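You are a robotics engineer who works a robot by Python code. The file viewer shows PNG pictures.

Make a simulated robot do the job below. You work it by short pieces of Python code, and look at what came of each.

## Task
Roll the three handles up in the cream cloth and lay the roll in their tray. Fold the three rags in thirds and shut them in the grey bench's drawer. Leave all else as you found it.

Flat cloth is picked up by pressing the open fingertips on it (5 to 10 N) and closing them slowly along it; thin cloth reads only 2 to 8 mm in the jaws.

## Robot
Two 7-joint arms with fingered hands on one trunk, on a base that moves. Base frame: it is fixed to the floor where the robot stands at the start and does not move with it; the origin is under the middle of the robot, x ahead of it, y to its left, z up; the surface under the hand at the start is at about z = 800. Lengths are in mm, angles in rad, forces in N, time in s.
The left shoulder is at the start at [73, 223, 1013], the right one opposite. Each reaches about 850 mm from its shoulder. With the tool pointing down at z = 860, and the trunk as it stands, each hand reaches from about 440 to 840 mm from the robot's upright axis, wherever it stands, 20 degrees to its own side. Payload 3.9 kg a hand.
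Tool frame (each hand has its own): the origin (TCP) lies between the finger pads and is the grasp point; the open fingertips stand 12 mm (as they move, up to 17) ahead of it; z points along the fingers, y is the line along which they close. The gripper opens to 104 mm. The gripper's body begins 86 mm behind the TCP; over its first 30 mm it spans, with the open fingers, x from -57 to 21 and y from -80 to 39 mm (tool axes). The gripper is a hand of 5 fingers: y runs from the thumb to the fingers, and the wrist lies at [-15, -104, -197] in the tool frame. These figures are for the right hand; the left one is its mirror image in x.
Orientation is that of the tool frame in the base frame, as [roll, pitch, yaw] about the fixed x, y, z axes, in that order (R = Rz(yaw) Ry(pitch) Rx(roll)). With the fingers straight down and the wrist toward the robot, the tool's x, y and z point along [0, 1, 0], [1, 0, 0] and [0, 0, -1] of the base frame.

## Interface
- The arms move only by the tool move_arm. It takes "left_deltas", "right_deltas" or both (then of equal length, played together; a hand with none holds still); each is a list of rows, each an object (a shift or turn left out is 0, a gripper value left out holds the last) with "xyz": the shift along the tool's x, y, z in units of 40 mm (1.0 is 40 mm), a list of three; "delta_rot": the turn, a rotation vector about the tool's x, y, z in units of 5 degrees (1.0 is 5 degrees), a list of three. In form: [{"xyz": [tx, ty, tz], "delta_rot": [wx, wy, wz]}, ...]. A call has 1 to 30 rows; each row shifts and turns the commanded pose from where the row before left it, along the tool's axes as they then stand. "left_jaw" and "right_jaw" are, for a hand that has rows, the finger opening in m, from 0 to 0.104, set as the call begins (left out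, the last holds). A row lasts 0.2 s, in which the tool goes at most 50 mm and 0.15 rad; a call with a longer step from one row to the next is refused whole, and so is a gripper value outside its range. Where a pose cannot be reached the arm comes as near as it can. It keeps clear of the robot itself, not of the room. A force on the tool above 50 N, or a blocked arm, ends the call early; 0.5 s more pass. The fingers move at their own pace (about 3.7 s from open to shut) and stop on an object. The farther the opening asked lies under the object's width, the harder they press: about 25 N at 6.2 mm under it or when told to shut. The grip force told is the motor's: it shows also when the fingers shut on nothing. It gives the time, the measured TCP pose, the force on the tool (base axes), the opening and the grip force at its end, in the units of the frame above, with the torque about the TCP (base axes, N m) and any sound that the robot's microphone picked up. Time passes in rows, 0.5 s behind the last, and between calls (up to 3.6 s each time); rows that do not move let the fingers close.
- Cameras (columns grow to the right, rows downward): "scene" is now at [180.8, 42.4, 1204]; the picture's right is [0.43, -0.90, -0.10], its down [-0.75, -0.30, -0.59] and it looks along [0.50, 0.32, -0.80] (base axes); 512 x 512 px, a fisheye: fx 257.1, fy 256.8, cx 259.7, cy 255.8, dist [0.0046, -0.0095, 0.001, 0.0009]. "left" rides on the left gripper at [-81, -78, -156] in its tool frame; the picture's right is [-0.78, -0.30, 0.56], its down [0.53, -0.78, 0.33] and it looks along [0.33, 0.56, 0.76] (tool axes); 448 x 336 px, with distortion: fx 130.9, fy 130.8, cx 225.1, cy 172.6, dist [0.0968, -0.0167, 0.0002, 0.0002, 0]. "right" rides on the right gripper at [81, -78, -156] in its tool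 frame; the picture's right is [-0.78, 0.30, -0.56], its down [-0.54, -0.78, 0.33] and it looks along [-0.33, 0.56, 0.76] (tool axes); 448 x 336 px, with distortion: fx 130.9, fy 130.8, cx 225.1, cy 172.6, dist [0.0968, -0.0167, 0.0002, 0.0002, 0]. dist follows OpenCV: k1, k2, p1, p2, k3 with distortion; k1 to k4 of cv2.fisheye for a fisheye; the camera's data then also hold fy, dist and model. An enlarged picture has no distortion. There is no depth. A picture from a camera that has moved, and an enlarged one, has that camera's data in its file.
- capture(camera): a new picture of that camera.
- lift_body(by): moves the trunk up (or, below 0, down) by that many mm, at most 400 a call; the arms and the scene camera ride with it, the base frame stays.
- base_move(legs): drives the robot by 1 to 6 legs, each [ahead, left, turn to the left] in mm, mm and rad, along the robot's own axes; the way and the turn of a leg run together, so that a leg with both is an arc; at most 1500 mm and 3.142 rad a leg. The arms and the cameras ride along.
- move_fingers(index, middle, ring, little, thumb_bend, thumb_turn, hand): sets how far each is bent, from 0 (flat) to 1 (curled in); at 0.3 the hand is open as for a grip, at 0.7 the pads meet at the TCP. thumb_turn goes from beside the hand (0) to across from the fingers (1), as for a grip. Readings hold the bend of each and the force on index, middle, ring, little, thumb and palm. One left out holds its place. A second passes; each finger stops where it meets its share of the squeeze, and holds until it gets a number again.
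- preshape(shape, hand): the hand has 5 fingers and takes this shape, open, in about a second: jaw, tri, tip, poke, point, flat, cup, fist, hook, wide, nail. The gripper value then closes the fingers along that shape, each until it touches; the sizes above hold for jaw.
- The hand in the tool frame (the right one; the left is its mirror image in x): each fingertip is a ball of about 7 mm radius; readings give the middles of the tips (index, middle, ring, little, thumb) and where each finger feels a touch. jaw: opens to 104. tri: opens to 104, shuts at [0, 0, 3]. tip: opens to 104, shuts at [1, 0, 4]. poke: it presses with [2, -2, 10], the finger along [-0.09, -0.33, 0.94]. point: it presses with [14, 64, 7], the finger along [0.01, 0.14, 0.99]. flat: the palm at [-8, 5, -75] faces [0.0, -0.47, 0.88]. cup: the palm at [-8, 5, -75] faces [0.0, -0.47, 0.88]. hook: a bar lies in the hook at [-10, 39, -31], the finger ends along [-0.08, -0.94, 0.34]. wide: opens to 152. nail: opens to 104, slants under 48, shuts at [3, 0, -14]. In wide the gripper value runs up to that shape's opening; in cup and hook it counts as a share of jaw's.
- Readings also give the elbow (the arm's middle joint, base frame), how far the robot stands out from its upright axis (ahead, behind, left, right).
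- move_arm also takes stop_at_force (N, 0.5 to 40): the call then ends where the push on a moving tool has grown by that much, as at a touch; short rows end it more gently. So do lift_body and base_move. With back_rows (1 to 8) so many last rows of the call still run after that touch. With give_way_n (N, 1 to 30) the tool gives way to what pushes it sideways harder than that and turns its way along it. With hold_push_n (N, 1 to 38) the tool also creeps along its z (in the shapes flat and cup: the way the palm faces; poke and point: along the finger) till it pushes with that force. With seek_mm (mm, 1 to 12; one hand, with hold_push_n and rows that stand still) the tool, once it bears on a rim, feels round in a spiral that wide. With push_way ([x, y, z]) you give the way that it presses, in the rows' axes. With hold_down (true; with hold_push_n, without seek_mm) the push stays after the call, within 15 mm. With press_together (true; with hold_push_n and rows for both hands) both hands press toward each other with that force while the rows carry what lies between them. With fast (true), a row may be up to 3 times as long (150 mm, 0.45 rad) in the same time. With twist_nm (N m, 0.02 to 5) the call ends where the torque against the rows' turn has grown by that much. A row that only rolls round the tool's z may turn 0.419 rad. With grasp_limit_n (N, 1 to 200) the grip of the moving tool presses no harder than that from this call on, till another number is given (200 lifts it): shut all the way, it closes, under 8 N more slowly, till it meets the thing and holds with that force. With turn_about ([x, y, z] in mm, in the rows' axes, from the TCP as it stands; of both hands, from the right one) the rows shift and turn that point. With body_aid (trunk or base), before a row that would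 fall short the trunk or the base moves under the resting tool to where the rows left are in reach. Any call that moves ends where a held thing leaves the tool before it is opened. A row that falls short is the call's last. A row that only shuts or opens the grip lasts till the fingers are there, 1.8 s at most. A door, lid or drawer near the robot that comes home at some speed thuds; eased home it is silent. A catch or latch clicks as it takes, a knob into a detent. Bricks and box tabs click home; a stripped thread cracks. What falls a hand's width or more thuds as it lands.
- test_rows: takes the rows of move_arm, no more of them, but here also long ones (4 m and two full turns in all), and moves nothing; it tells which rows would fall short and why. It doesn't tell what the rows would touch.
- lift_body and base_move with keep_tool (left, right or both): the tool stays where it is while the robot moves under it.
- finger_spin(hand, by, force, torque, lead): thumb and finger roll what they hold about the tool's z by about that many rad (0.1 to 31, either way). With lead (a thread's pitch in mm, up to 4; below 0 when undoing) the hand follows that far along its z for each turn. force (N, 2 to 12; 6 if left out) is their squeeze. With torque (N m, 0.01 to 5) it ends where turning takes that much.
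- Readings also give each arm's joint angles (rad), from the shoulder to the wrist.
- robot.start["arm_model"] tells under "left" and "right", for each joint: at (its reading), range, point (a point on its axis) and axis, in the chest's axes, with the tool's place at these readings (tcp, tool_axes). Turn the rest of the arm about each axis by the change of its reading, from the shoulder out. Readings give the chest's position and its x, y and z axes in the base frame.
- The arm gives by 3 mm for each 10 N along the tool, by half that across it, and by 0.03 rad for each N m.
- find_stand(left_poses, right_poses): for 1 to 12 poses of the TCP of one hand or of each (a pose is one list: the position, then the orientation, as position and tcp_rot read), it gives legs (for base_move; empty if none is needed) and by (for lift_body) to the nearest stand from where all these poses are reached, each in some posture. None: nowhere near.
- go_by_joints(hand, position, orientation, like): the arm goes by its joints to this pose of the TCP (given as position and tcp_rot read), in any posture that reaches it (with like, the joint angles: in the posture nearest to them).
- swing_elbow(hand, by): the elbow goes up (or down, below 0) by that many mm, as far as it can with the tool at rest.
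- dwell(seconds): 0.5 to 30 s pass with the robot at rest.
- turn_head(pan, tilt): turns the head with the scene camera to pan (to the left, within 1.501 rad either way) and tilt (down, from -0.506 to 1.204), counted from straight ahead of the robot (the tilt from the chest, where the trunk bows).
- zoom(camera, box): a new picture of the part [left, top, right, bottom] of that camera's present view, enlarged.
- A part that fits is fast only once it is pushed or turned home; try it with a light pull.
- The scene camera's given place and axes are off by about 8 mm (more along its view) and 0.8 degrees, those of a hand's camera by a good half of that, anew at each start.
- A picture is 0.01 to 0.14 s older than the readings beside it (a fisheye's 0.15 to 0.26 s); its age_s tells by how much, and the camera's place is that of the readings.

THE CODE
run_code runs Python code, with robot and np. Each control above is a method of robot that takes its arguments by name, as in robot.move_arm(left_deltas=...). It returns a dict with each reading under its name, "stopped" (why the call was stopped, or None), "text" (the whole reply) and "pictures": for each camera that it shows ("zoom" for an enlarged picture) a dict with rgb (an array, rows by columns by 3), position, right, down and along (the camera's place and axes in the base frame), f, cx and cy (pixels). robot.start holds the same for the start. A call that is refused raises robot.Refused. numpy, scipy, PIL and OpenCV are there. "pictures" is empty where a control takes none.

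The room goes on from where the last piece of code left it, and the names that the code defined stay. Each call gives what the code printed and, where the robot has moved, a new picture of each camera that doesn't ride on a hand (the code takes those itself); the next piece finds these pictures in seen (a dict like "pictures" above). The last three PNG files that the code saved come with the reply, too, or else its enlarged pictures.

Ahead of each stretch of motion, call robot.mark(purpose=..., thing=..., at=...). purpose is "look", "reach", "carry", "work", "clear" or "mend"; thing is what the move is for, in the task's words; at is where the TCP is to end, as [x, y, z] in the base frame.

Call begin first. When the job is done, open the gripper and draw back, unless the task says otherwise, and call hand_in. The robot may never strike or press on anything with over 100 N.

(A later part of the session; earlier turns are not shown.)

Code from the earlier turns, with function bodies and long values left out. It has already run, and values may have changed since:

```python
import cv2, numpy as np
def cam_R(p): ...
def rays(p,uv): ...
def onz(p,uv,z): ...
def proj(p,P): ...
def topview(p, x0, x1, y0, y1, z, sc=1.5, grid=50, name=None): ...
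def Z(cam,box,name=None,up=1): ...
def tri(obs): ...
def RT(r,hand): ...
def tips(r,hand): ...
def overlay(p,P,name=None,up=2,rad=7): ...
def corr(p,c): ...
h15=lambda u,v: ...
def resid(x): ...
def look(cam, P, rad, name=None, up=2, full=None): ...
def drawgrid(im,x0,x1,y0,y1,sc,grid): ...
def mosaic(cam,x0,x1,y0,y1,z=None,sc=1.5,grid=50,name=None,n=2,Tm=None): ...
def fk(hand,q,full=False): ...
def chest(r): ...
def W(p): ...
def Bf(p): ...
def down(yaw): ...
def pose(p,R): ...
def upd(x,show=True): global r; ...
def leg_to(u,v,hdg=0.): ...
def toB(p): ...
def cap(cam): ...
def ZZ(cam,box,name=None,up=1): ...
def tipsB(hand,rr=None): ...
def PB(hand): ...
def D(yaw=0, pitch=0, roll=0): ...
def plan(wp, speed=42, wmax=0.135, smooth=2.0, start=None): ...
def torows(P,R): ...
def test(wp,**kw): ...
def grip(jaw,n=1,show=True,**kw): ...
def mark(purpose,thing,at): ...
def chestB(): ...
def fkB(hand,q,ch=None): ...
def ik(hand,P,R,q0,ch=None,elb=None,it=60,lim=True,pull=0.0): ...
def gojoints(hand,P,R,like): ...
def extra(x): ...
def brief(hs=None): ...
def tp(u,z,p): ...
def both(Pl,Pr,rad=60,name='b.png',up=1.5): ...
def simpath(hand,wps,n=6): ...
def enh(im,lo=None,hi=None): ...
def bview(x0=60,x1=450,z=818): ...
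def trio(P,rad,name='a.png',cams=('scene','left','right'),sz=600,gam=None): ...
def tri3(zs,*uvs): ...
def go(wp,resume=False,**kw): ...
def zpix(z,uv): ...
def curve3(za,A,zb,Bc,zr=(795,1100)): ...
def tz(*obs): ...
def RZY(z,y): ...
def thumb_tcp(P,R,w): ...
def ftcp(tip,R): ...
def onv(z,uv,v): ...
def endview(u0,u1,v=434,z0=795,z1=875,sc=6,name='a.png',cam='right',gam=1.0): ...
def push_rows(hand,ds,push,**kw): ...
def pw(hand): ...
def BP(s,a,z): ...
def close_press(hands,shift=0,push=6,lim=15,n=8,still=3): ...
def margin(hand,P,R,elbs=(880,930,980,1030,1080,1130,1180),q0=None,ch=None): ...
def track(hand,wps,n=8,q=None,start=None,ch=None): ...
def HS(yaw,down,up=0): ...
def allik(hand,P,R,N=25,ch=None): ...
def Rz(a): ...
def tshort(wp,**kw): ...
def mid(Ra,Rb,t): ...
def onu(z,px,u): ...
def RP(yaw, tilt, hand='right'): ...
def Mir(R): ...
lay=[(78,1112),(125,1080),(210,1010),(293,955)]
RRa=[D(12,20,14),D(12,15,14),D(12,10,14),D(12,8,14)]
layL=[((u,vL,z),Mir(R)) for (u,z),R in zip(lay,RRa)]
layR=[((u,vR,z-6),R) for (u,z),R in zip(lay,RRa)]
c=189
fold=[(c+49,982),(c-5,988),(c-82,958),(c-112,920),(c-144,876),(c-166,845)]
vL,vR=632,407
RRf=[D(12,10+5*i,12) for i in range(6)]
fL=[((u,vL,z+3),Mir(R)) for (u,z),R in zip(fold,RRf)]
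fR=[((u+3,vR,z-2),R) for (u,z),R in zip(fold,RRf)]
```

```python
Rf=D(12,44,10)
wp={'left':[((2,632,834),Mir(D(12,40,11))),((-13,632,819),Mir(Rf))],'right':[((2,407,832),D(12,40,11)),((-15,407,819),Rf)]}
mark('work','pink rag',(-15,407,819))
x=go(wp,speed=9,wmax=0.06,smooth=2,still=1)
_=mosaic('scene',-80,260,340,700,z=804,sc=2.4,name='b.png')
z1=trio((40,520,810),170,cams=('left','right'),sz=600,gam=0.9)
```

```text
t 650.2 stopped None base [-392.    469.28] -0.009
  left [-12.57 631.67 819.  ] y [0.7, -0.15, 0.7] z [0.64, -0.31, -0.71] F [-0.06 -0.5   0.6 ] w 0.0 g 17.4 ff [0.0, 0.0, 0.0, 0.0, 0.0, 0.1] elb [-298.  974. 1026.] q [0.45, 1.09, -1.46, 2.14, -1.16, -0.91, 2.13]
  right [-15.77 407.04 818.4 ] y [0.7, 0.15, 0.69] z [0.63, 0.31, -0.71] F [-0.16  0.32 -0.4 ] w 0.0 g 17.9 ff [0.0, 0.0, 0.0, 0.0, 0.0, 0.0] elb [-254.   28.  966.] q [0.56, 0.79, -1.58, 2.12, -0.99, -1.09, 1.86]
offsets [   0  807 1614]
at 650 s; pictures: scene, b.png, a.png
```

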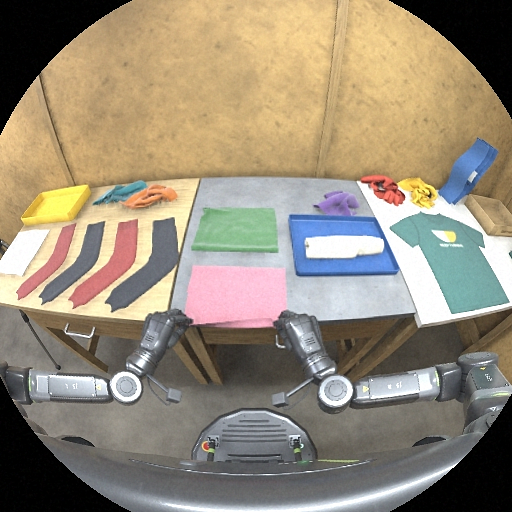

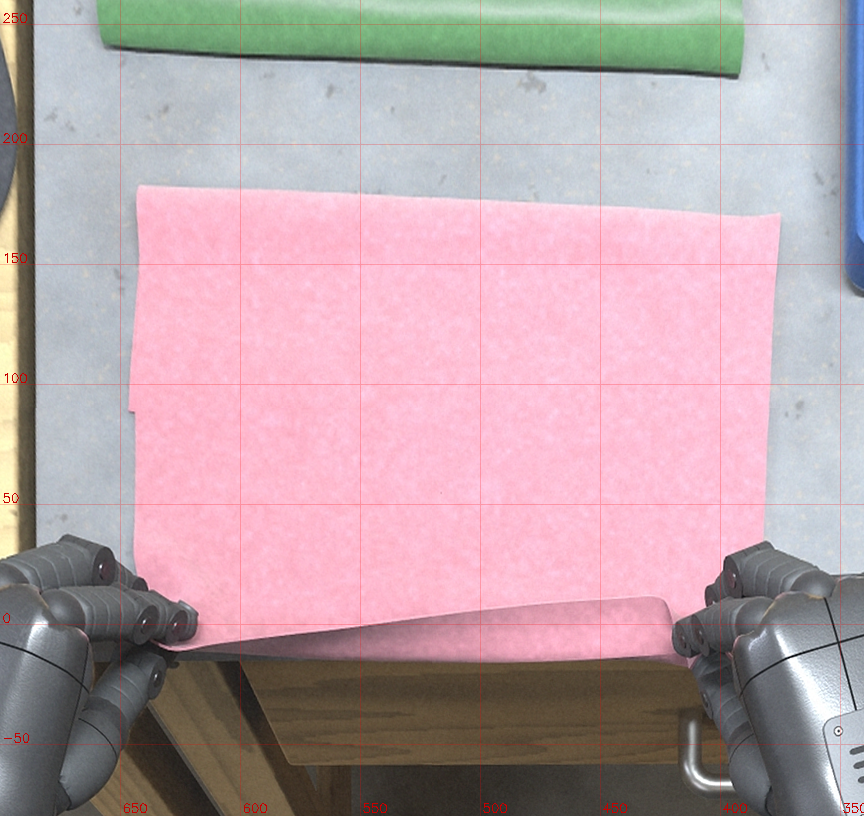

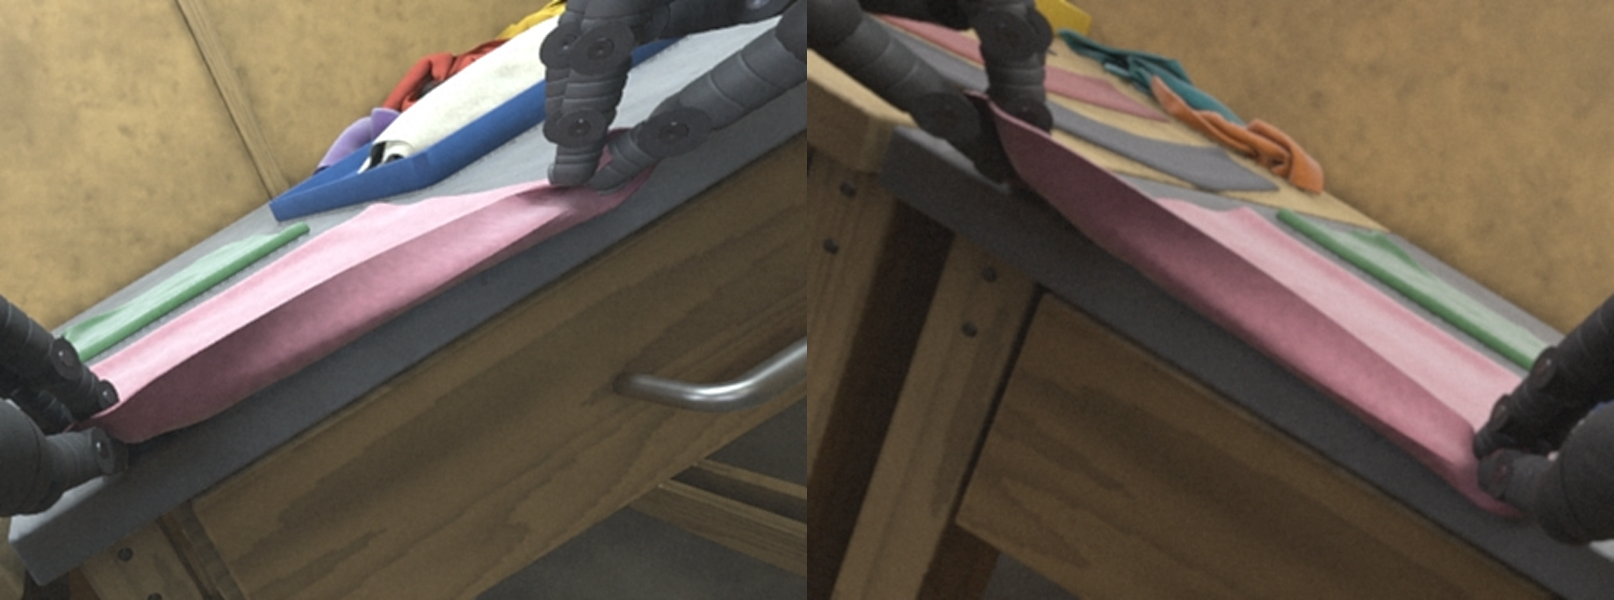

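```python
mark('clear','pink rag',(-70,400,835))
x=grip({'left':30,'right':30},3,show=False)
x=go({'left':[((-45,640,822),Mir(Rf)),((-70,660,850),Mir(D(15,35,10)))],'right':[((-48,402,820),Rf),((-75,385,835),D(15,35,8))]},speed=[12,16],resume=True)
_=mosaic('scene',-80,260,340,700,z=804,sc=2.4,name='b.png')
z1=trio((40,520,810),170,cams=('left','right'),sz=600,gam=0.9)
```

```text
t 654.7 stopped None base [-392.    469.28] -0.009
  left [-69.51 660.07 849.2 ] y [0.79, -0.2, 0.58] z [0.5, -0.32, -0.8] F [-0.11 -0.09  0.3 ] w 32.3 g 0.0 ff [0.0, 0.0, 0.0, 0.1, 0.0, 0.1] elb [-330. 1007. 1094.] q [0.43, 1.34, -1.46, 2.38, -1.01, -0.83, 2.07]
  right [-75.33 384.56 835.5 ] y [0.79, 0.21, 0.57] z [0.51, 0.29, -0.81] F [ 0.48 -0.16 -0.3 ] w 30.1 g 0.0 ff [0.0, 0.0, 0.0, 0.1, 0.0, 0.0] elb [-274.   -4.  994.] q [0.54, 0.93, -1.63, 2.37, -0.82, -1.13, 1.7]
offsets [   0  807 1614]
at 655 s; pictures: scene, b.png, a.png
```

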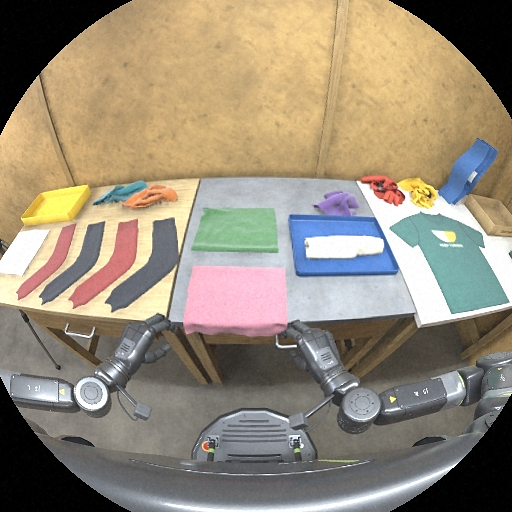

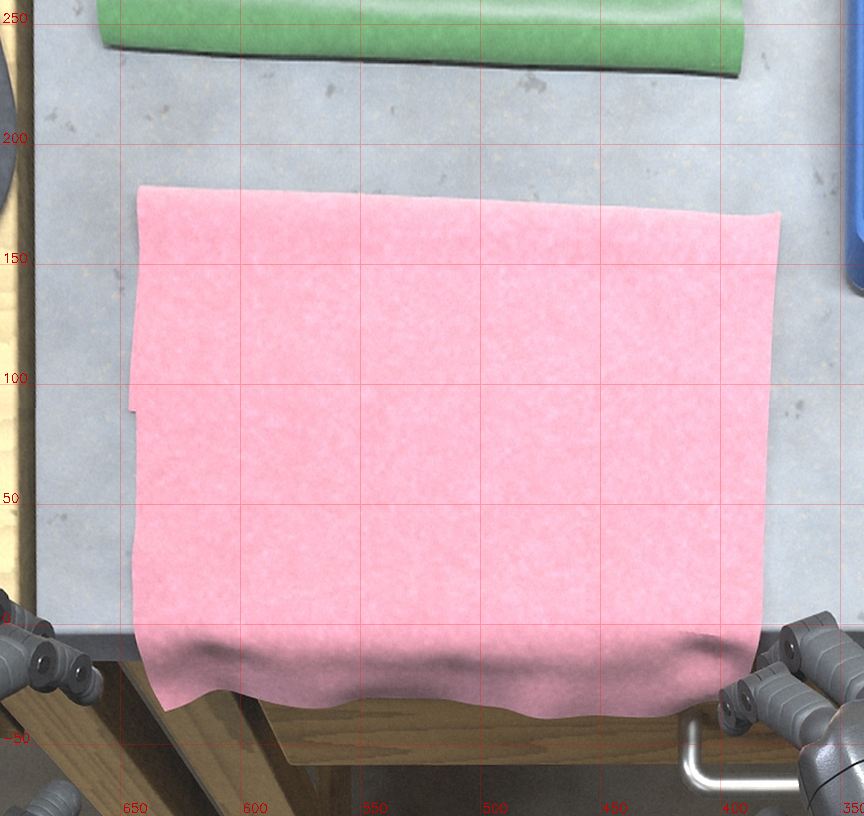

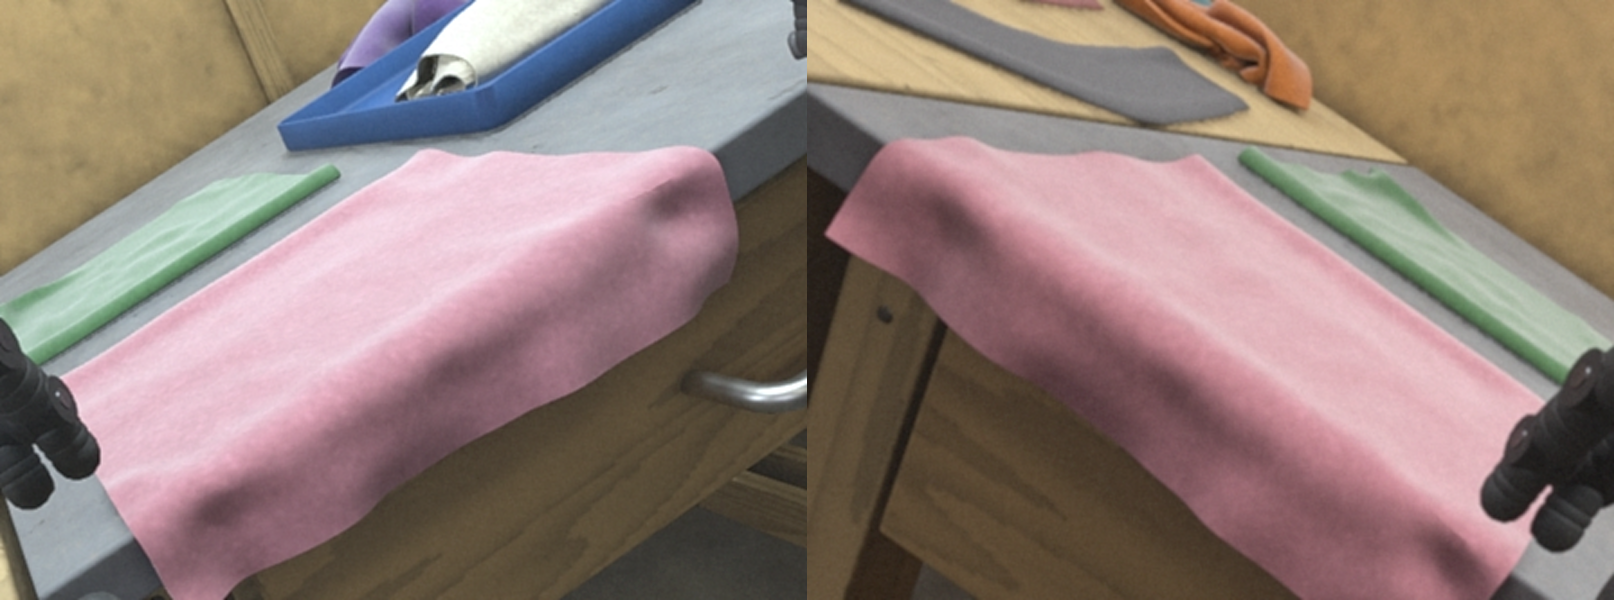

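```python
z1=trio((-20,343,700),85,cams=('scene','left','right'),sz=520,gam=0.8)
```

```text
offsets [   0  520 1220 1920]
at 655 s; pictures: a.png
```

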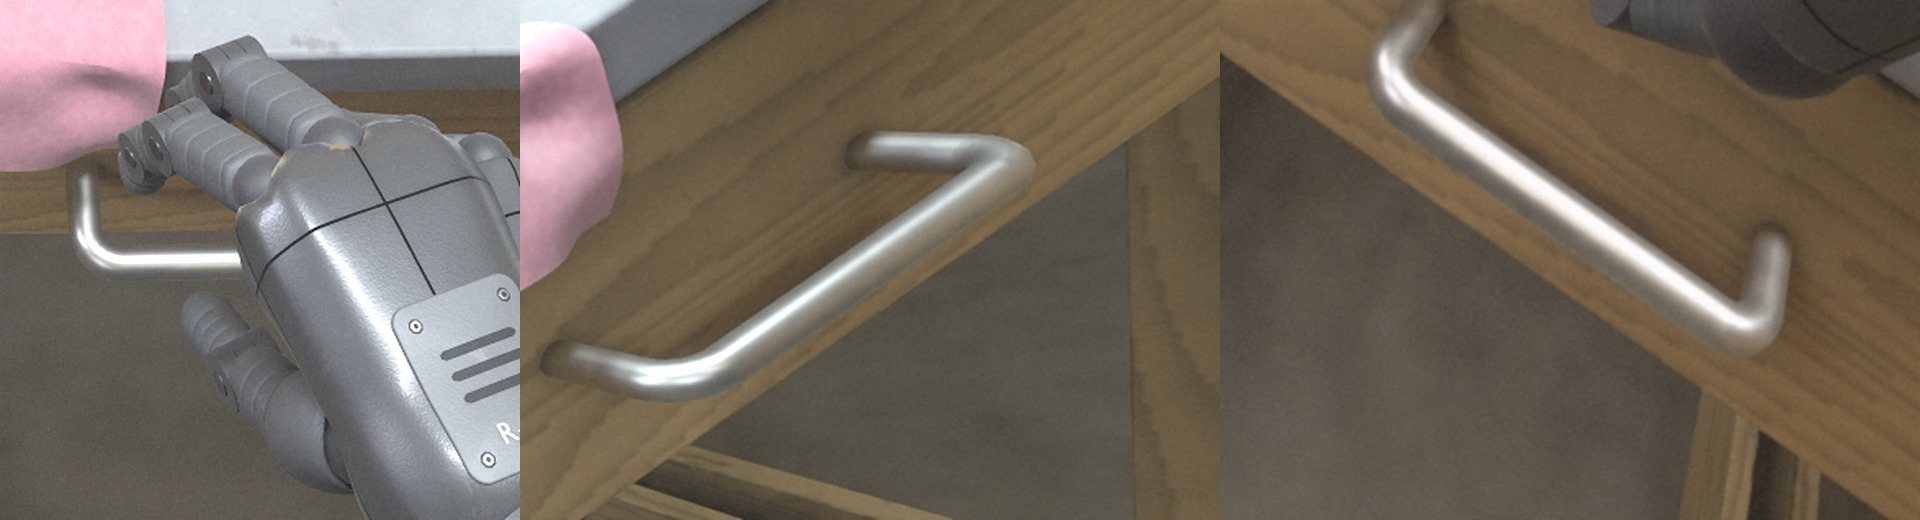

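```python
print('R post',tri3(z1,(860,152),(1773,243)))
print('R bend',tri3(z1,(1008,162),(1752,330)))
print('L bend',tri3(z1,(97,255),(680,380),(1390,75)))
print('L post',tri3(z1,(82,177),(558,357)))
print(curve3(z1[0],[(130,262),(180,262),(235,262)],z1[1],[(700,372),(850,272),(990,175)],zr=(650,760)).round(1))
```

```text
R post (array([  8.64, 281.45, 699.07]), array([0.75, 0.75]))
R bend (array([-25.48, 285.08, 701.08]), array([1.71, 1.71]))
L bend (array([-24.26, 399.7 , 700.71]), array([0.85, 1.03, 1.4 ]))
L post (array([  4.8 , 403.09, 700.65]), array([1.31, 1.31]))
[[-27.8 387.8 701.5   0.2]
 [-28.1 370.3 701.5   0. ]
 [-28.4 351.  701.5   0. ]]
at 655 s; pictures: none, as the robot has not moved
```

```python
Rh=D(0,40); Gh=np.array([-27,335,701.])+6*Rh[:,2]
for v_ in (335,320):
  for pt in (40,30):
    R_=D(0,pt); G_=np.array([-27,v_,701.])+6*R_[:,2]
    tshort({'right':[(G_-45*R_[:,2],R_),(G_,R_),(G_-[265,0,0],R_)]},speed=20)
print(track('right',[(Gh-45*Rh[:,2],Rh),(Gh,Rh),(Gh-[265,0,0],Rh)]))
```

```text
24 every row is in reach
24 right hand would fall short: row 19, 20, 21, 22, 23, 24 (row 19: the arm would meet the robot's body; short by 11.0 mm and 0.0 rad; another posture of the arm reaches the last pose; with body_aid the robot looks for a place from which the rows are in reach)
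24 every row is in reach
24 every row is in reach
(0.2, array([-0.05,  0.66, -1.84,  1.8 , -1.5 , -1.77,  2.02]), array([[-375.49,  315.29, 1179.36],
       [-375.97,  245.79, 1179.18],
       [-382.83,  185.73, 1101.71],
       [-405.1 ,   60.98,  909.59],
       [-435.8 ,  138.17,  856.06],
       [-494.97,  319.96,  780.39],
       [-441.33,  320.  ,  767.98]]))
at 655 s; pictures: scene
```

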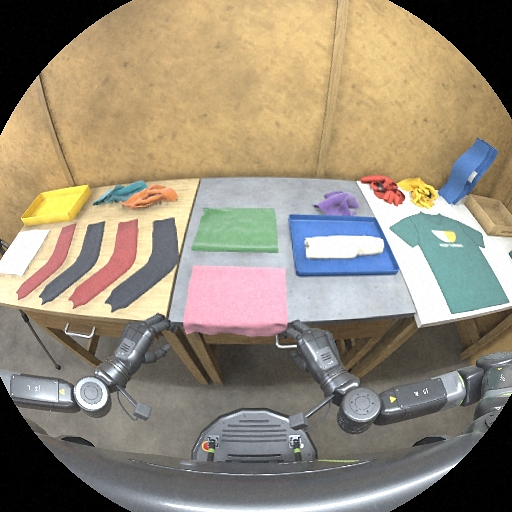

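```python
Gh=np.array([-27,322,701.])+6*Rh[:,2]
mark('reach','drawer',Gh)
x=go({'right':[((-85,345,775),D(5,38,3)),(Gh-42*Rh[:,2],Rh),(Gh-22*Rh[:,2],Rh)]},jaw=24,speed=[24,20,12],still=1)
z1=trio(Gh,45,cams=('left','right'),sz=600,gam=0.7); print(tipsB('right')[[0,1,4]])
```

```text
t 656.9 stopped None base [-392.    469.28] -0.009
  left [-69.5  660.17 849.3 ] y [0.79, -0.2, 0.58] z [0.5, -0.32, -0.8] F [0.  0.  0.4] w 32.3 g 0.2 ff [0.1, 0.0, 0.0, 0.0, 0.1, 0.1] elb [-330. 1007. 1095.] q [0.43, 1.34, -1.47, 2.38, -1.01, -0.83, 2.07]
  right [-36.88 322.14 713.3 ] y [0.77, -0.0, 0.64] z [0.64, -0.0, -0.77] F [ 0.24  0.27 -0.2 ] w 23.4 g 0.1 ff [0.1, 0.0, 0.0, 0.0, 0.0, 0.0] elb [-292.   43.  937.] q [0.36, 0.73, -1.57, 1.86, -1.06, -1.34, 1.96]
offsets [   0  807 1614]
[[-19.39 331.5  722.52]
 [-20.09 314.2  722.99]
 [-50.09 321.68 697.47]]
at 657 s; pictures: scene, a.png
```

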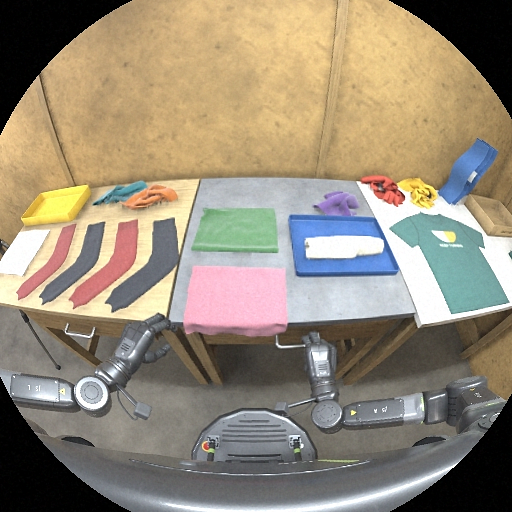

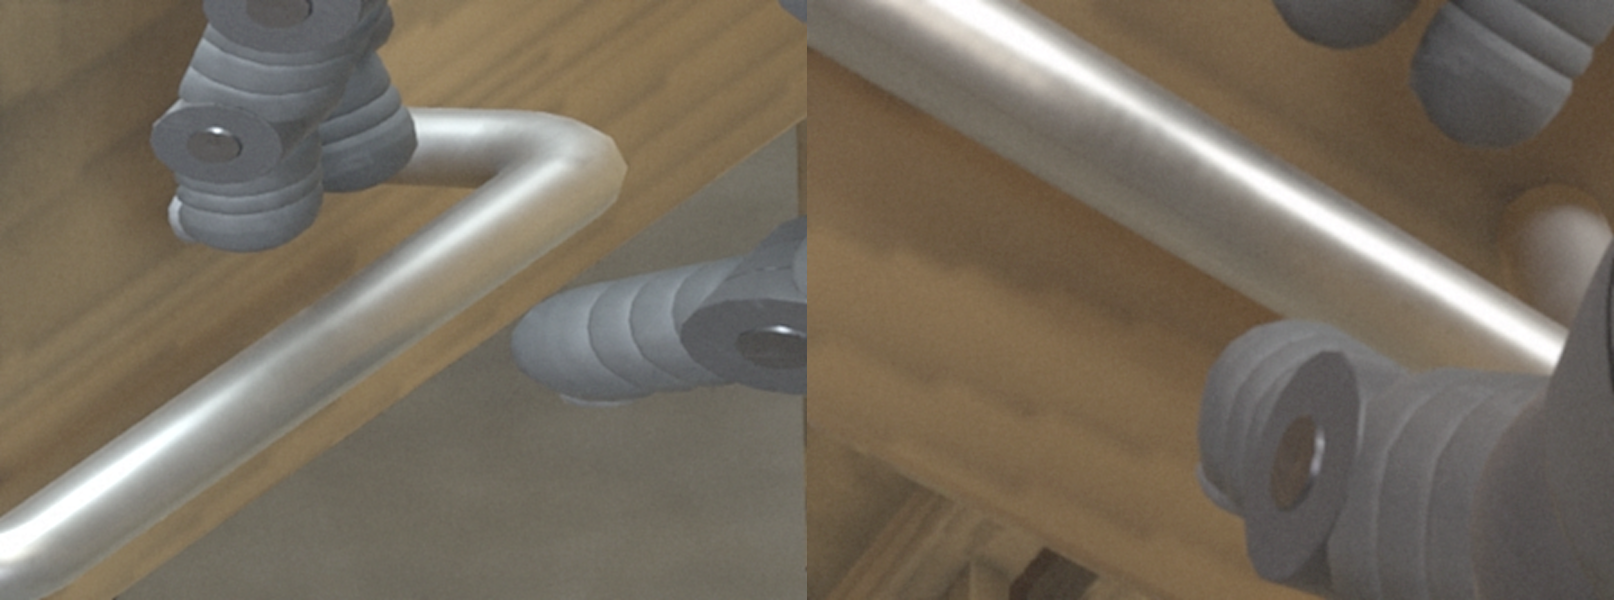

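```python
print(curve3(z1[1],[(1000,70),(1200,180),(1400,290)],z1[0],[(0,555),(300,365),(570,175)],zr=(650,760)).round(1))
x=go({'right':[(Gh,Rh)]},speed=10,stop_at_force=8,show=False); print(x['stopped'])
x=grip({'right':0},4,grasp_limit_n=22)
mark('work','drawer',Gh-[265,0,0])
x=go({'right':[(Gh-[20,0,0],Rh)]},speed=5,stop_at_force=25,smooth=1)
z1=trio(Gh,70,cams=('scene','left'),sz=600,gam=0.7)
```

```text
[[-32.1 353.9 704.5   0.5]
 [-33.1 334.4 705.5   0.5]
 [-34.  313.7 706.5   0.8]]
None
t 660.6 stopped None base [-392.    469.28] -0.009
  left [-68.8  660.08 849.1 ] y [0.79, -0.2, 0.58] z [0.5, -0.32, -0.8] F [ 0.09 -0.11  0.5 ] w 32.3 g 0.1 ff [0.1, 0.0, 0.1, 0.0, 0.0, 0.0] elb [-330. 1007. 1094.] q [0.43, 1.34, -1.46, 2.38, -1.01, -0.83, 2.07]
  right [-21.91 322.54 693.4 ] y [0.77, 0.01, 0.64] z [0.64, 0.01, -0.77] F [ 0.68  0.62 -3.9 ] w 0.6 g 22.3 ff [8.1, 8.2, 0.0, 0.0, 19.5, 0.1] elb [-284.   51.  933.] q [0.39, 0.7, -1.58, 1.77, -1.06, -1.3, 2.01]
   + left_mean force [-0.09, -0.09, 0.4]
   + right_mean force [0.43, 0.27, -1.02]
   + right_touch [[7.4, 4.7, -5.1], [-7.5, 0.8, -3.8], None, None, [0.9, -4.4, -5.9]]
t 662.2 stopped None base [-392.    469.28] -0.009
  left [-68.1  660.09 848.8 ] y [0.79, -0.2, 0.57] z [0.5, -0.32, -0.81] F [ 0.1  -0.01  0.2 ] w 32.3 g 0.1 ff [0.0, 0.1, 0.0, 0.1, 0.0, 0.0] elb [-330. 1007. 1094.] q [0.43, 1.34, -1.46, 2.38, -1.01, -0.83, 2.07]
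  right [-41.26 321.8  694.3 ] y [0.77, 0.0, 0.64] z [0.64, 0.0, -0.77] F [  4.34   2.37 -11.4 ] w 0.0 g 22.3 ff [6.9, 13.5, 0.0, 0.0, 21.5, 0.1] elb [-294.   48.  931.] q [0.35, 0.71, -1.59, 1.8, -1.09, -1.34, 2.0]
   + right_touch [[8.6, 4.8, -5.0], [-6.9, 1.4, -3.0], None, None, [0.2, -4.8, -4.9]]
offsets [   0  600 1407]
at 662 s; pictures: scene, a.png
```

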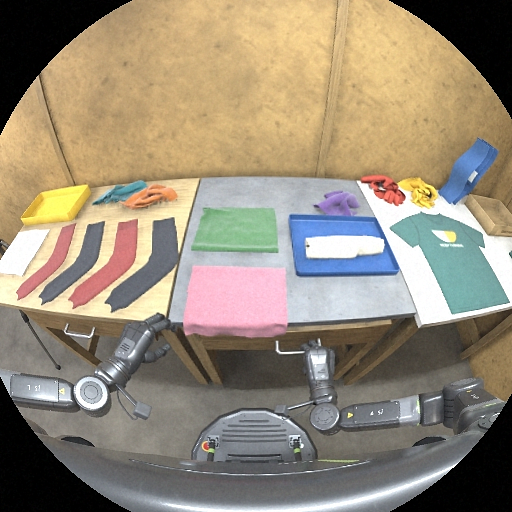

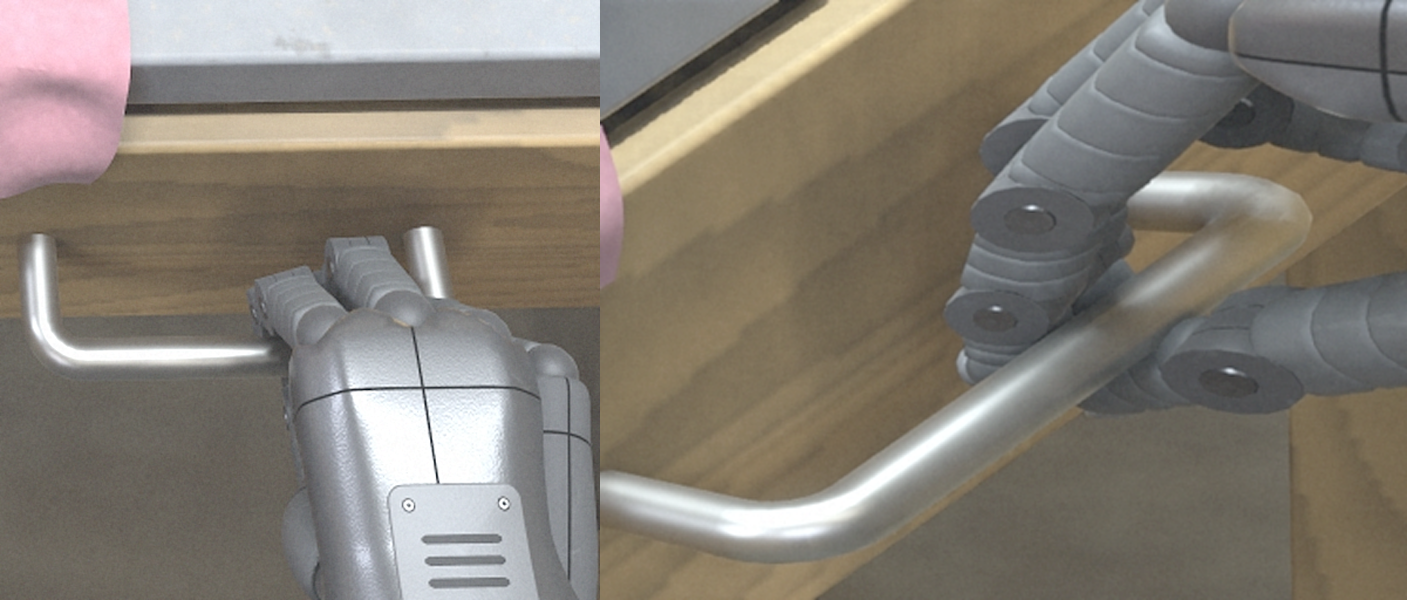

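```python
P_=PB('right')[0]
x=go({'right':[((P_[0]-245,P_[1],P_[2]-2),Rh)]},speed=14,smooth=3,give_way_n=4)
_=mosaic('scene',-330,260,30,700,z=760,sc=1.4,name='b.png')
```

```text
t 666.8 stopped None base [-392.    469.28] -0.009
  left [-69.48 660.27 849.2 ] y [0.79, -0.21, 0.58] z [0.5, -0.32, -0.8] F [-0.11 -0.09  0.5 ] w 32.3 g 0.1 ff [0.0, 0.1, 0.1, 0.0, 0.0, 0.0] elb [-330. 1007. 1094.] q [0.43, 1.34, -1.46, 2.38, -1.01, -0.82, 2.07]
  right [-284.56  324.88  684.3 ] y [0.73, -0.01, 0.69] z [0.69, -0.01, -0.73] F [ 4.26 -0.55  1.8 ] w 0.0 g 22.4 ff [2.5, 2.1, 0.0, 0.0, 0.1, 0.1] elb [-420.   63.  912.] q [-0.12, 0.66, -1.74, 1.7, -1.58, -1.74, 2.09]
   + right_touch [[11.9, 10.8, -17.5], [-8.8, 9.9, -17.2], None, None, None]
at 667 s; pictures: scene, b.png
```

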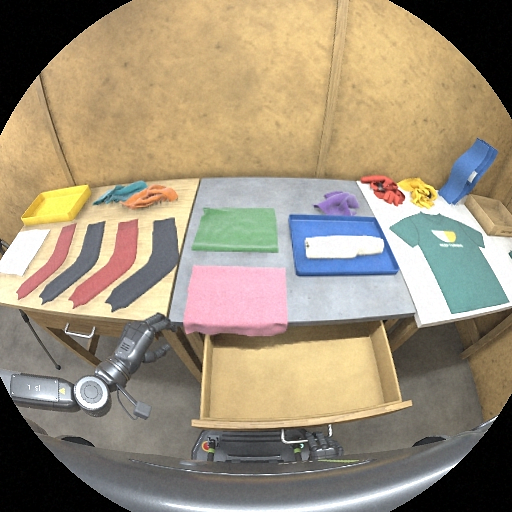

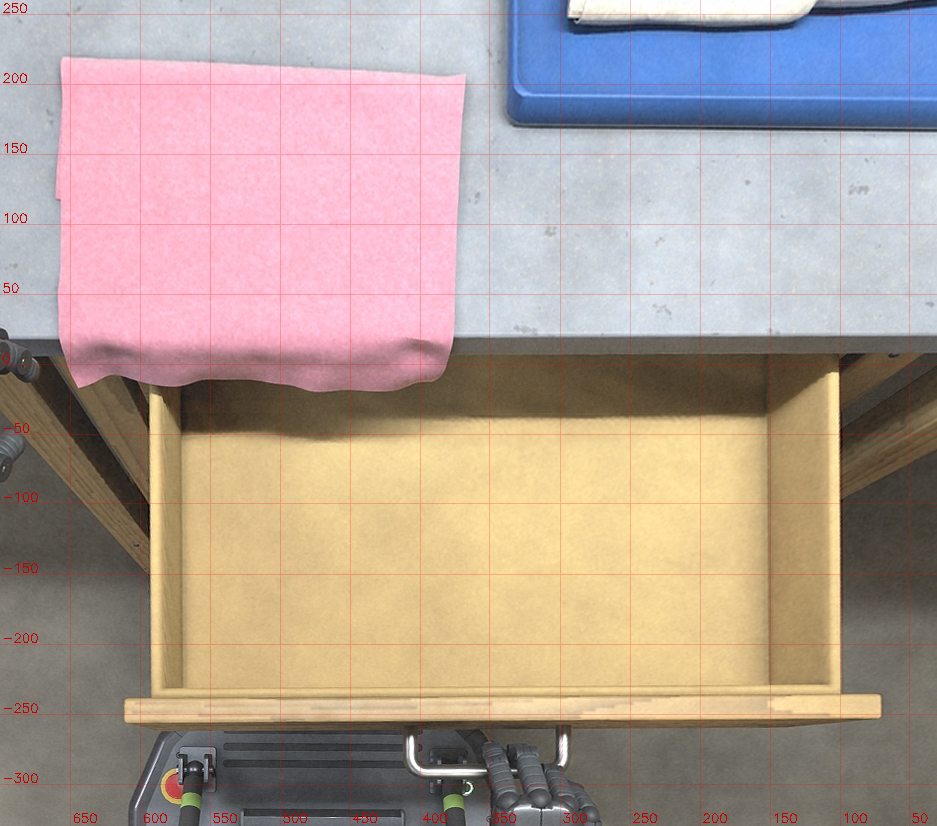

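```python
P_,R_=PB('right')
RpR=D(2.5,0); RpL=D(-7.5,0)
aL=np.array([72,616,825.]); aR=np.array([62.5,408,825.])
out1=P_+R_@np.array([0,3,-42.])
wpR=[(out1,R_),((-305,320,800),D(5,30)),((-200,345,880),D(8,15)),(aR+[-20,0,45],RpR),(aR,RpR)]
pL=PB('left')
wpL=[(pL[0],pL[1]),((-60,658,860),D(-14,30,-8)),((-10,640,880),D(-12,15,-5)),(aL+[-15,0,45],RpL),(aL,RpL)]
tshort({'right':wpR,'left':wpL},speed=30)
q=None; st=None
for P,R in wpR:
    w,q,J=track('right',[(P,R)],q=q,start=st); st=(np.array(P,float),R); print(w,q,J[3].round())
q=None; st=None
for P,R in wpL:
    w,q,J=track('left',[(P,R)],q=q,start=st); st=(np.array(P,float),R); print(w,q,J[3].round())
```

```text
21 right hand would fall short: row 7, 8, 9, 10, 11, 12, 13, 14, 15, 16, 17, 18, 19, 20, 21 (row 7: joint 4 at its end (1 is at the shoulder); short by 5.0 mm and 0.017 rad; another posture of the arm reaches the last pose; with body_aid the robot looks for a place from which the rows are in reach)
0.21 [-0.17  0.69 -1.78  1.8  -1.65 -1.8   2.01] [-435.   55.  919.]
0.19 [-0.14  0.92 -1.84  2.32 -1.55 -1.65  1.72] [-421.   -2.  968.]
-7.09 [ 0.16  0.88 -1.5   2.51 -0.72 -1.71  1.2 ] [-348.    5.  958.]
-6.05 [ 0.7   0.39 -0.94  2.04  0.27 -1.71  0.97] [-176.  136.  944.]
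0.32 [ 0.67  0.39 -0.97  1.91  0.22 -1.55  0.97] [-185.  136.  936.]
0.14 [ 0.43  1.34 -1.46  2.37 -1.01 -0.82  2.08] [-333. 1007. 1095.]
0.07 [ 0.52  1.34 -1.44  2.44 -0.69 -0.84  1.84] [-324. 1006. 1097.]
0.05 [ 0.88  1.16 -1.39  2.42  0.16 -1.04  1.37] [-257.  984. 1084.]
0.13 [ 1.11  0.84 -1.37  2.09  0.61 -1.29  1.17] [-166.  922. 1073.]
0.44 [ 1.04  0.8  -1.41  1.97  0.53 -1.19  1.17] [-166.  913. 1055.]
at 667 s; pictures: scene
```

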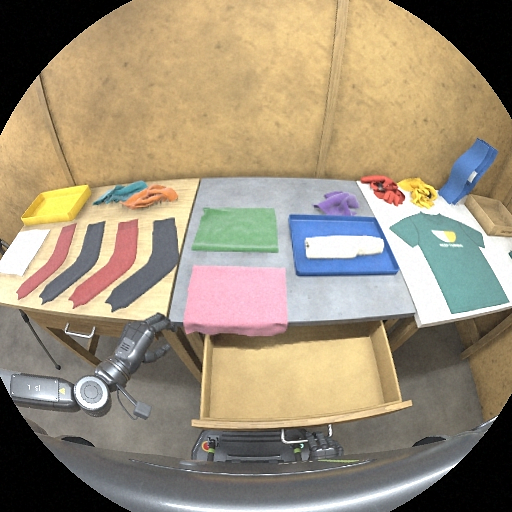

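```python
mark('clear','drawer',out1)
x=grip({'right':24},2,show=False)
x=go({'right':[(P_+R_@np.array([0,2,-22.]),R_),(out1+[-4,0,8],R_)]},speed=[8,12],resume=True)
mark('reach','pink rag',aR)
upd(robot.base_move(legs=[leg_to(-490,460,0)]),False); brief()
_=mosaic('scene',-330,260,30,700,z=804,sc=1.4,name='b.png')
wpR=[((-360,315,812),D(5,45)),((-200,345,830),D(8,40)),((-60,385,875),D(5,15)),(aR+[-15,0,40],RpR),(aR,RpR)]
wpL=[((-150,648,855),D(-14,33,-8)),((-100,640,865),D(-14,28,-8)),((-20,630,880),D(-12,12,-4)),(aL+[-15,0,40],RpL),(aL,RpL)]
tshort({'right':wpR,'left':wpL},speed=30)
```

```text
t 671.8 stopped None base [-392.    469.28] -0.009
  left [-69.7 660.2 849.3] y [0.79, -0.21, 0.58] z [0.5, -0.32, -0.8] F [-0.01 -0.1   0.4 ] w 32.3 g 0.0 ff [0.0, 0.0, 0.0, 0.1, 0.1, 0.0] elb [-330. 1007. 1094.] q [0.43, 1.34, -1.46, 2.38, -1.01, -0.82, 2.07]
  right [-317.82  326.54  722.8 ] y [0.73, -0.0, 0.68] z [0.68, -0.01, -0.73] F [-0.01 -0.1  -0.4 ] w 26.2 g 0.1 ff [0.1, 0.1, 0.0, 0.1, 0.1, 0.0] elb [-452.   50.  928.] q [-0.26, 0.7, -1.69, 1.82, -1.71, -1.74, 2.0]
t 673.7 stopped None base [-488.06  458.55] 0.0
  left [-167.51  653.83  849.3 ] y [0.79, -0.2, 0.58] z [0.51, -0.31, -0.8] F [-0.01 -0.1   0.6 ] w 32.3 g 0.1 ff [0.0, 0.0, 0.0, 0.1, 0.0, 0.0] elb [-432.  998. 1094.] q [0.43, 1.34, -1.46, 2.38, -1.0, -0.82, 2.07]
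  right [-412.09  317.9   722.7 ] y [0.73, 0.0, 0.68] z [0.68, 0.0, -0.73] F [ 0.21  0.07 -0.7 ] w 26.2 g 0.1 ff [0.1, 0.0, 0.1, 0.1, 0.0, 0.0] elb [-544.   40.  928.] q [-0.26, 0.7, -1.69, 1.82, -1.71, -1.74, 2.0]
22 every row is in reach
at 674 s; pictures: scene, b.png
```

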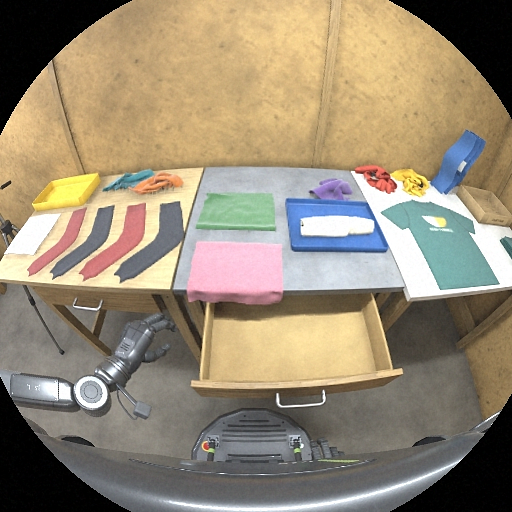

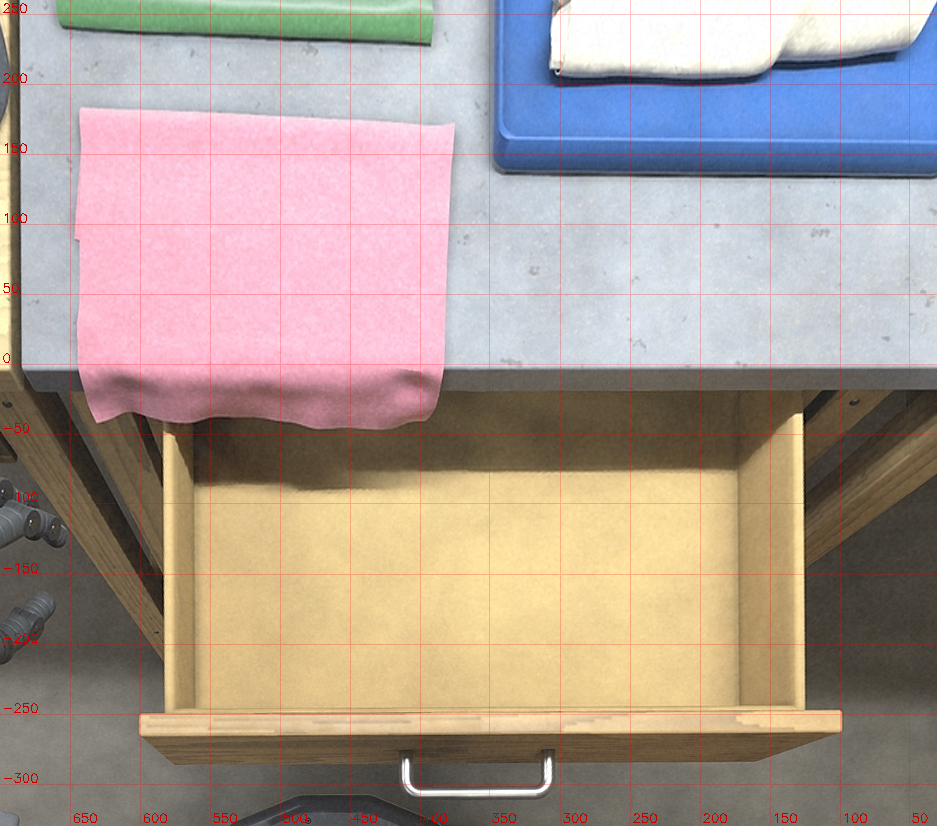

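```python
wpR=[((-375,315,828),D(5,52)),((-200,345,842),D(8,46)),((-60,385,880),D(5,15)),(aR+[-10,0,38],RpR),(aR,RpR)]
if tshort({'right':wpR,'left':wpL},speed=30):
    x=go({'right':wpR,'left':wpL},jaw=74,speed=[30,34,34,26,14],still=1)
z1=trio((68,512,805),165,cams=('scene','left','right'),sz=500,gam=0.9); print(tipsB('left')[[0,1,4]],tipsB('right')[[0,1,4]])
```

```text
22 every row is in reach
t 679.4 stopped None base [-487.95  458.64] 0.0
  left [ 72.17 616.33 824.9 ] y [0.99, -0.13, -0.0] z [-0.0, -0.0, -1.0] F [-0.1   0.01  0.6 ] w 72.0 g 0.1 ff [0.2, 0.1, 0.0, 0.0, 0.1, 0.0] elb [-222.  874. 1075.] q [1.2, 0.68, -1.48, 1.61, 0.71, -1.01, 1.0]
  right [ 61.42 408.3  824.6 ] y [1.0, 0.05, -0.0] z [-0.0, 0.0, -1.0] F [ 0.17 -0.22 -0.4 ] w 74.2 g 0.0 ff [0.1, 0.0, 0.0, 0.0, 0.0, 0.1] elb [-227.  152.  972.] q [0.86, 0.32, -1.0, 1.56, 0.34, -1.38, 0.91]
offsets [   0  500 1173 1846]
[[114.69 601.75 820.48]
 [116.72 619.95 821.21]
 [ 27.29 621.81 822.46]] [[105.18 418.9  820.85]
 [105.67 401.5  820.11]
 [ 16.66 406.28 821.77]]
at 679 s; pictures: scene, a.png
```

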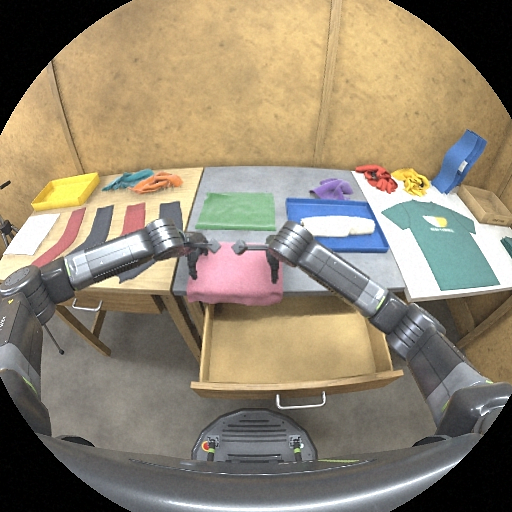

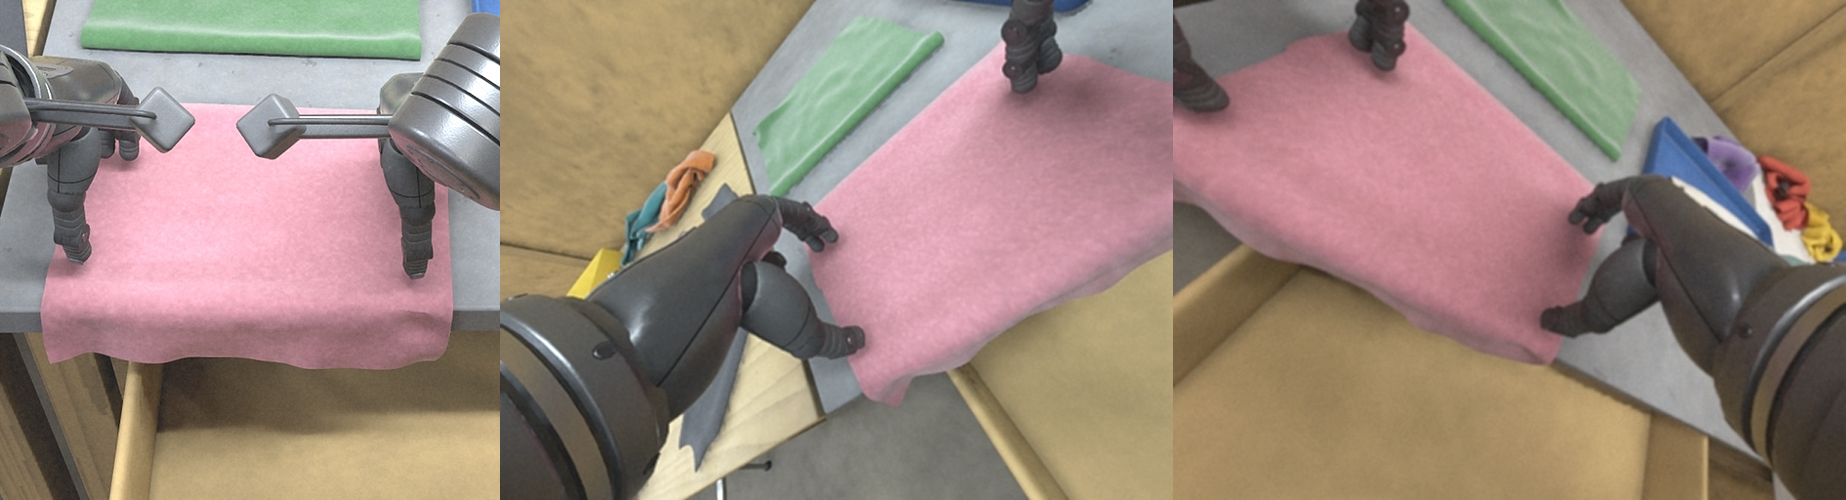

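```python
RpR=D(2.5,2.3); RpL=D(-7.5,2.3)
mark('work','pink rag',(62,408,812))
x=go({'right':[((62.5,408,814.5),RpR)],'left':[((72,616,814.5),RpL)]},speed=6,smooth=1,show=False)
x=robot.move_arm(left_deltas=[{'xyz':[0,0,0]}]*4,right_deltas=[{'xyz':[0,0,0]}]*4,hold_push_n=6); upd(x,False); brief()
close_press(['left','right'],push=6,lim=18,n=8,still=3)
z1=trio((68,512,815),165,cams=('scene','left','right'),sz=500,gam=0.9)
```

```text
t 681.8 stopped None base [-487.95  458.64] 0.0
  left [ 72.67 615.56 813.2 ] y [0.99, -0.13, 0.04] z [0.04, -0.0, -1.0] F [0.83 0.2  6.8 ] w 76.2 g 0.5 ff [0.0, 0.0, 0.0, 0.0, 0.1, 0.1] elb [-226.  874. 1066.] q [1.16, 0.67, -1.48, 1.61, 0.63, -0.98, 1.04]
  right [ 63.11 408.08 812.8 ] y [1.0, 0.04, 0.03] z [0.03, 0.0, -1.0] F [0.62 0.12 6.1 ] w 73.9 g 0.1 ff [0.1, 0.1, 0.0, 0.0, 0.0, 0.0] elb [-234.  152.  966.] q [0.83, 0.32, -1.01, 1.55, 0.29, -1.33, 0.93]
t 687.1 stopped None base [-487.95  458.64] 0.0
  left [ 71.98 615.65 812.8 ] y [0.99, -0.13, 0.04] z [0.04, -0.01, -1.0] F [ 0.09 -0.11  6.2 ] w 3.5 g 18.2 ff [0.0, 0.0, 0.1, 0.0, 0.1, 0.0] elb [-227.  874. 1064.] q [1.16, 0.68, -1.47, 1.61, 0.62, -0.97, 1.04]
  right [ 62.64 409.15 813.2 ] y [1.0, 0.05, 0.04] z [0.04, 0.0, -1.0] F [-0.54  1.28  5.7 ] w 0.0 g 17.6 ff [0.0, 0.1, 0.1, 0.1, 0.0, 0.0] elb [-235.  151.  965.] q [0.83, 0.32, -1.01, 1.56, 0.28, -1.32, 0.93]
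left [[78.0, 606.7, 809.2], [80.6, 623.1, 809.5], [66.4, 614.0, 811.3]]
right [[59.1, 418.6, 811.8], [60.7, 400.8, 810.9], [47.8, 408.5, 809.9]]
offsets [   0  500 1173 1846]
at 687 s; pictures: scene, a.png
```

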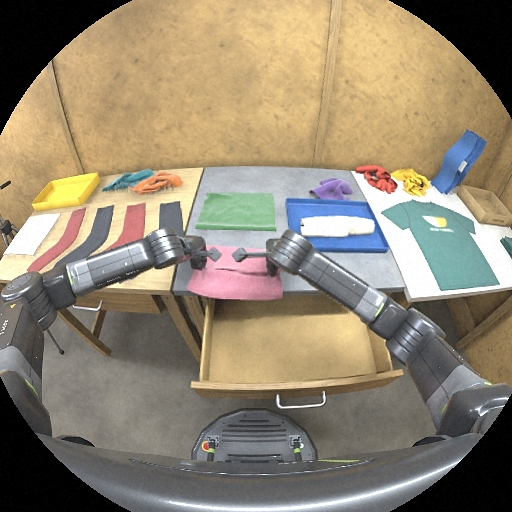

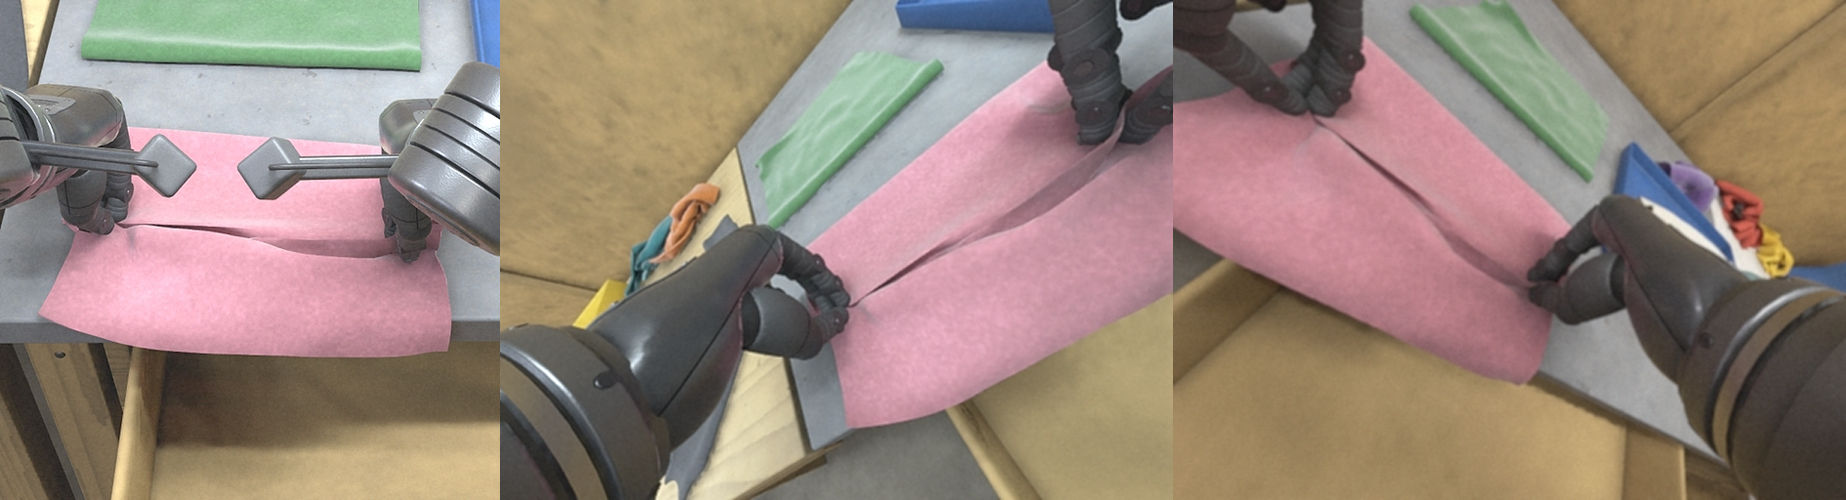

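```python
z1=trio((65,512,812),140,cams=('scene',),sz=1100,gam=1.1)
z2=trio((72,612,815),50,'b.png',cams=('left','right'),sz=700,gam=0.9)
z3=trio((58,410,815),50,'c.png',cams=('left','right'),sz=700,gam=0.9)
```

```text
offsets [   0 1100]
offsets [   0  942 1884]
offsets [   0  942 1884]
at 687 s; pictures: a.png, b.png, c.png
```

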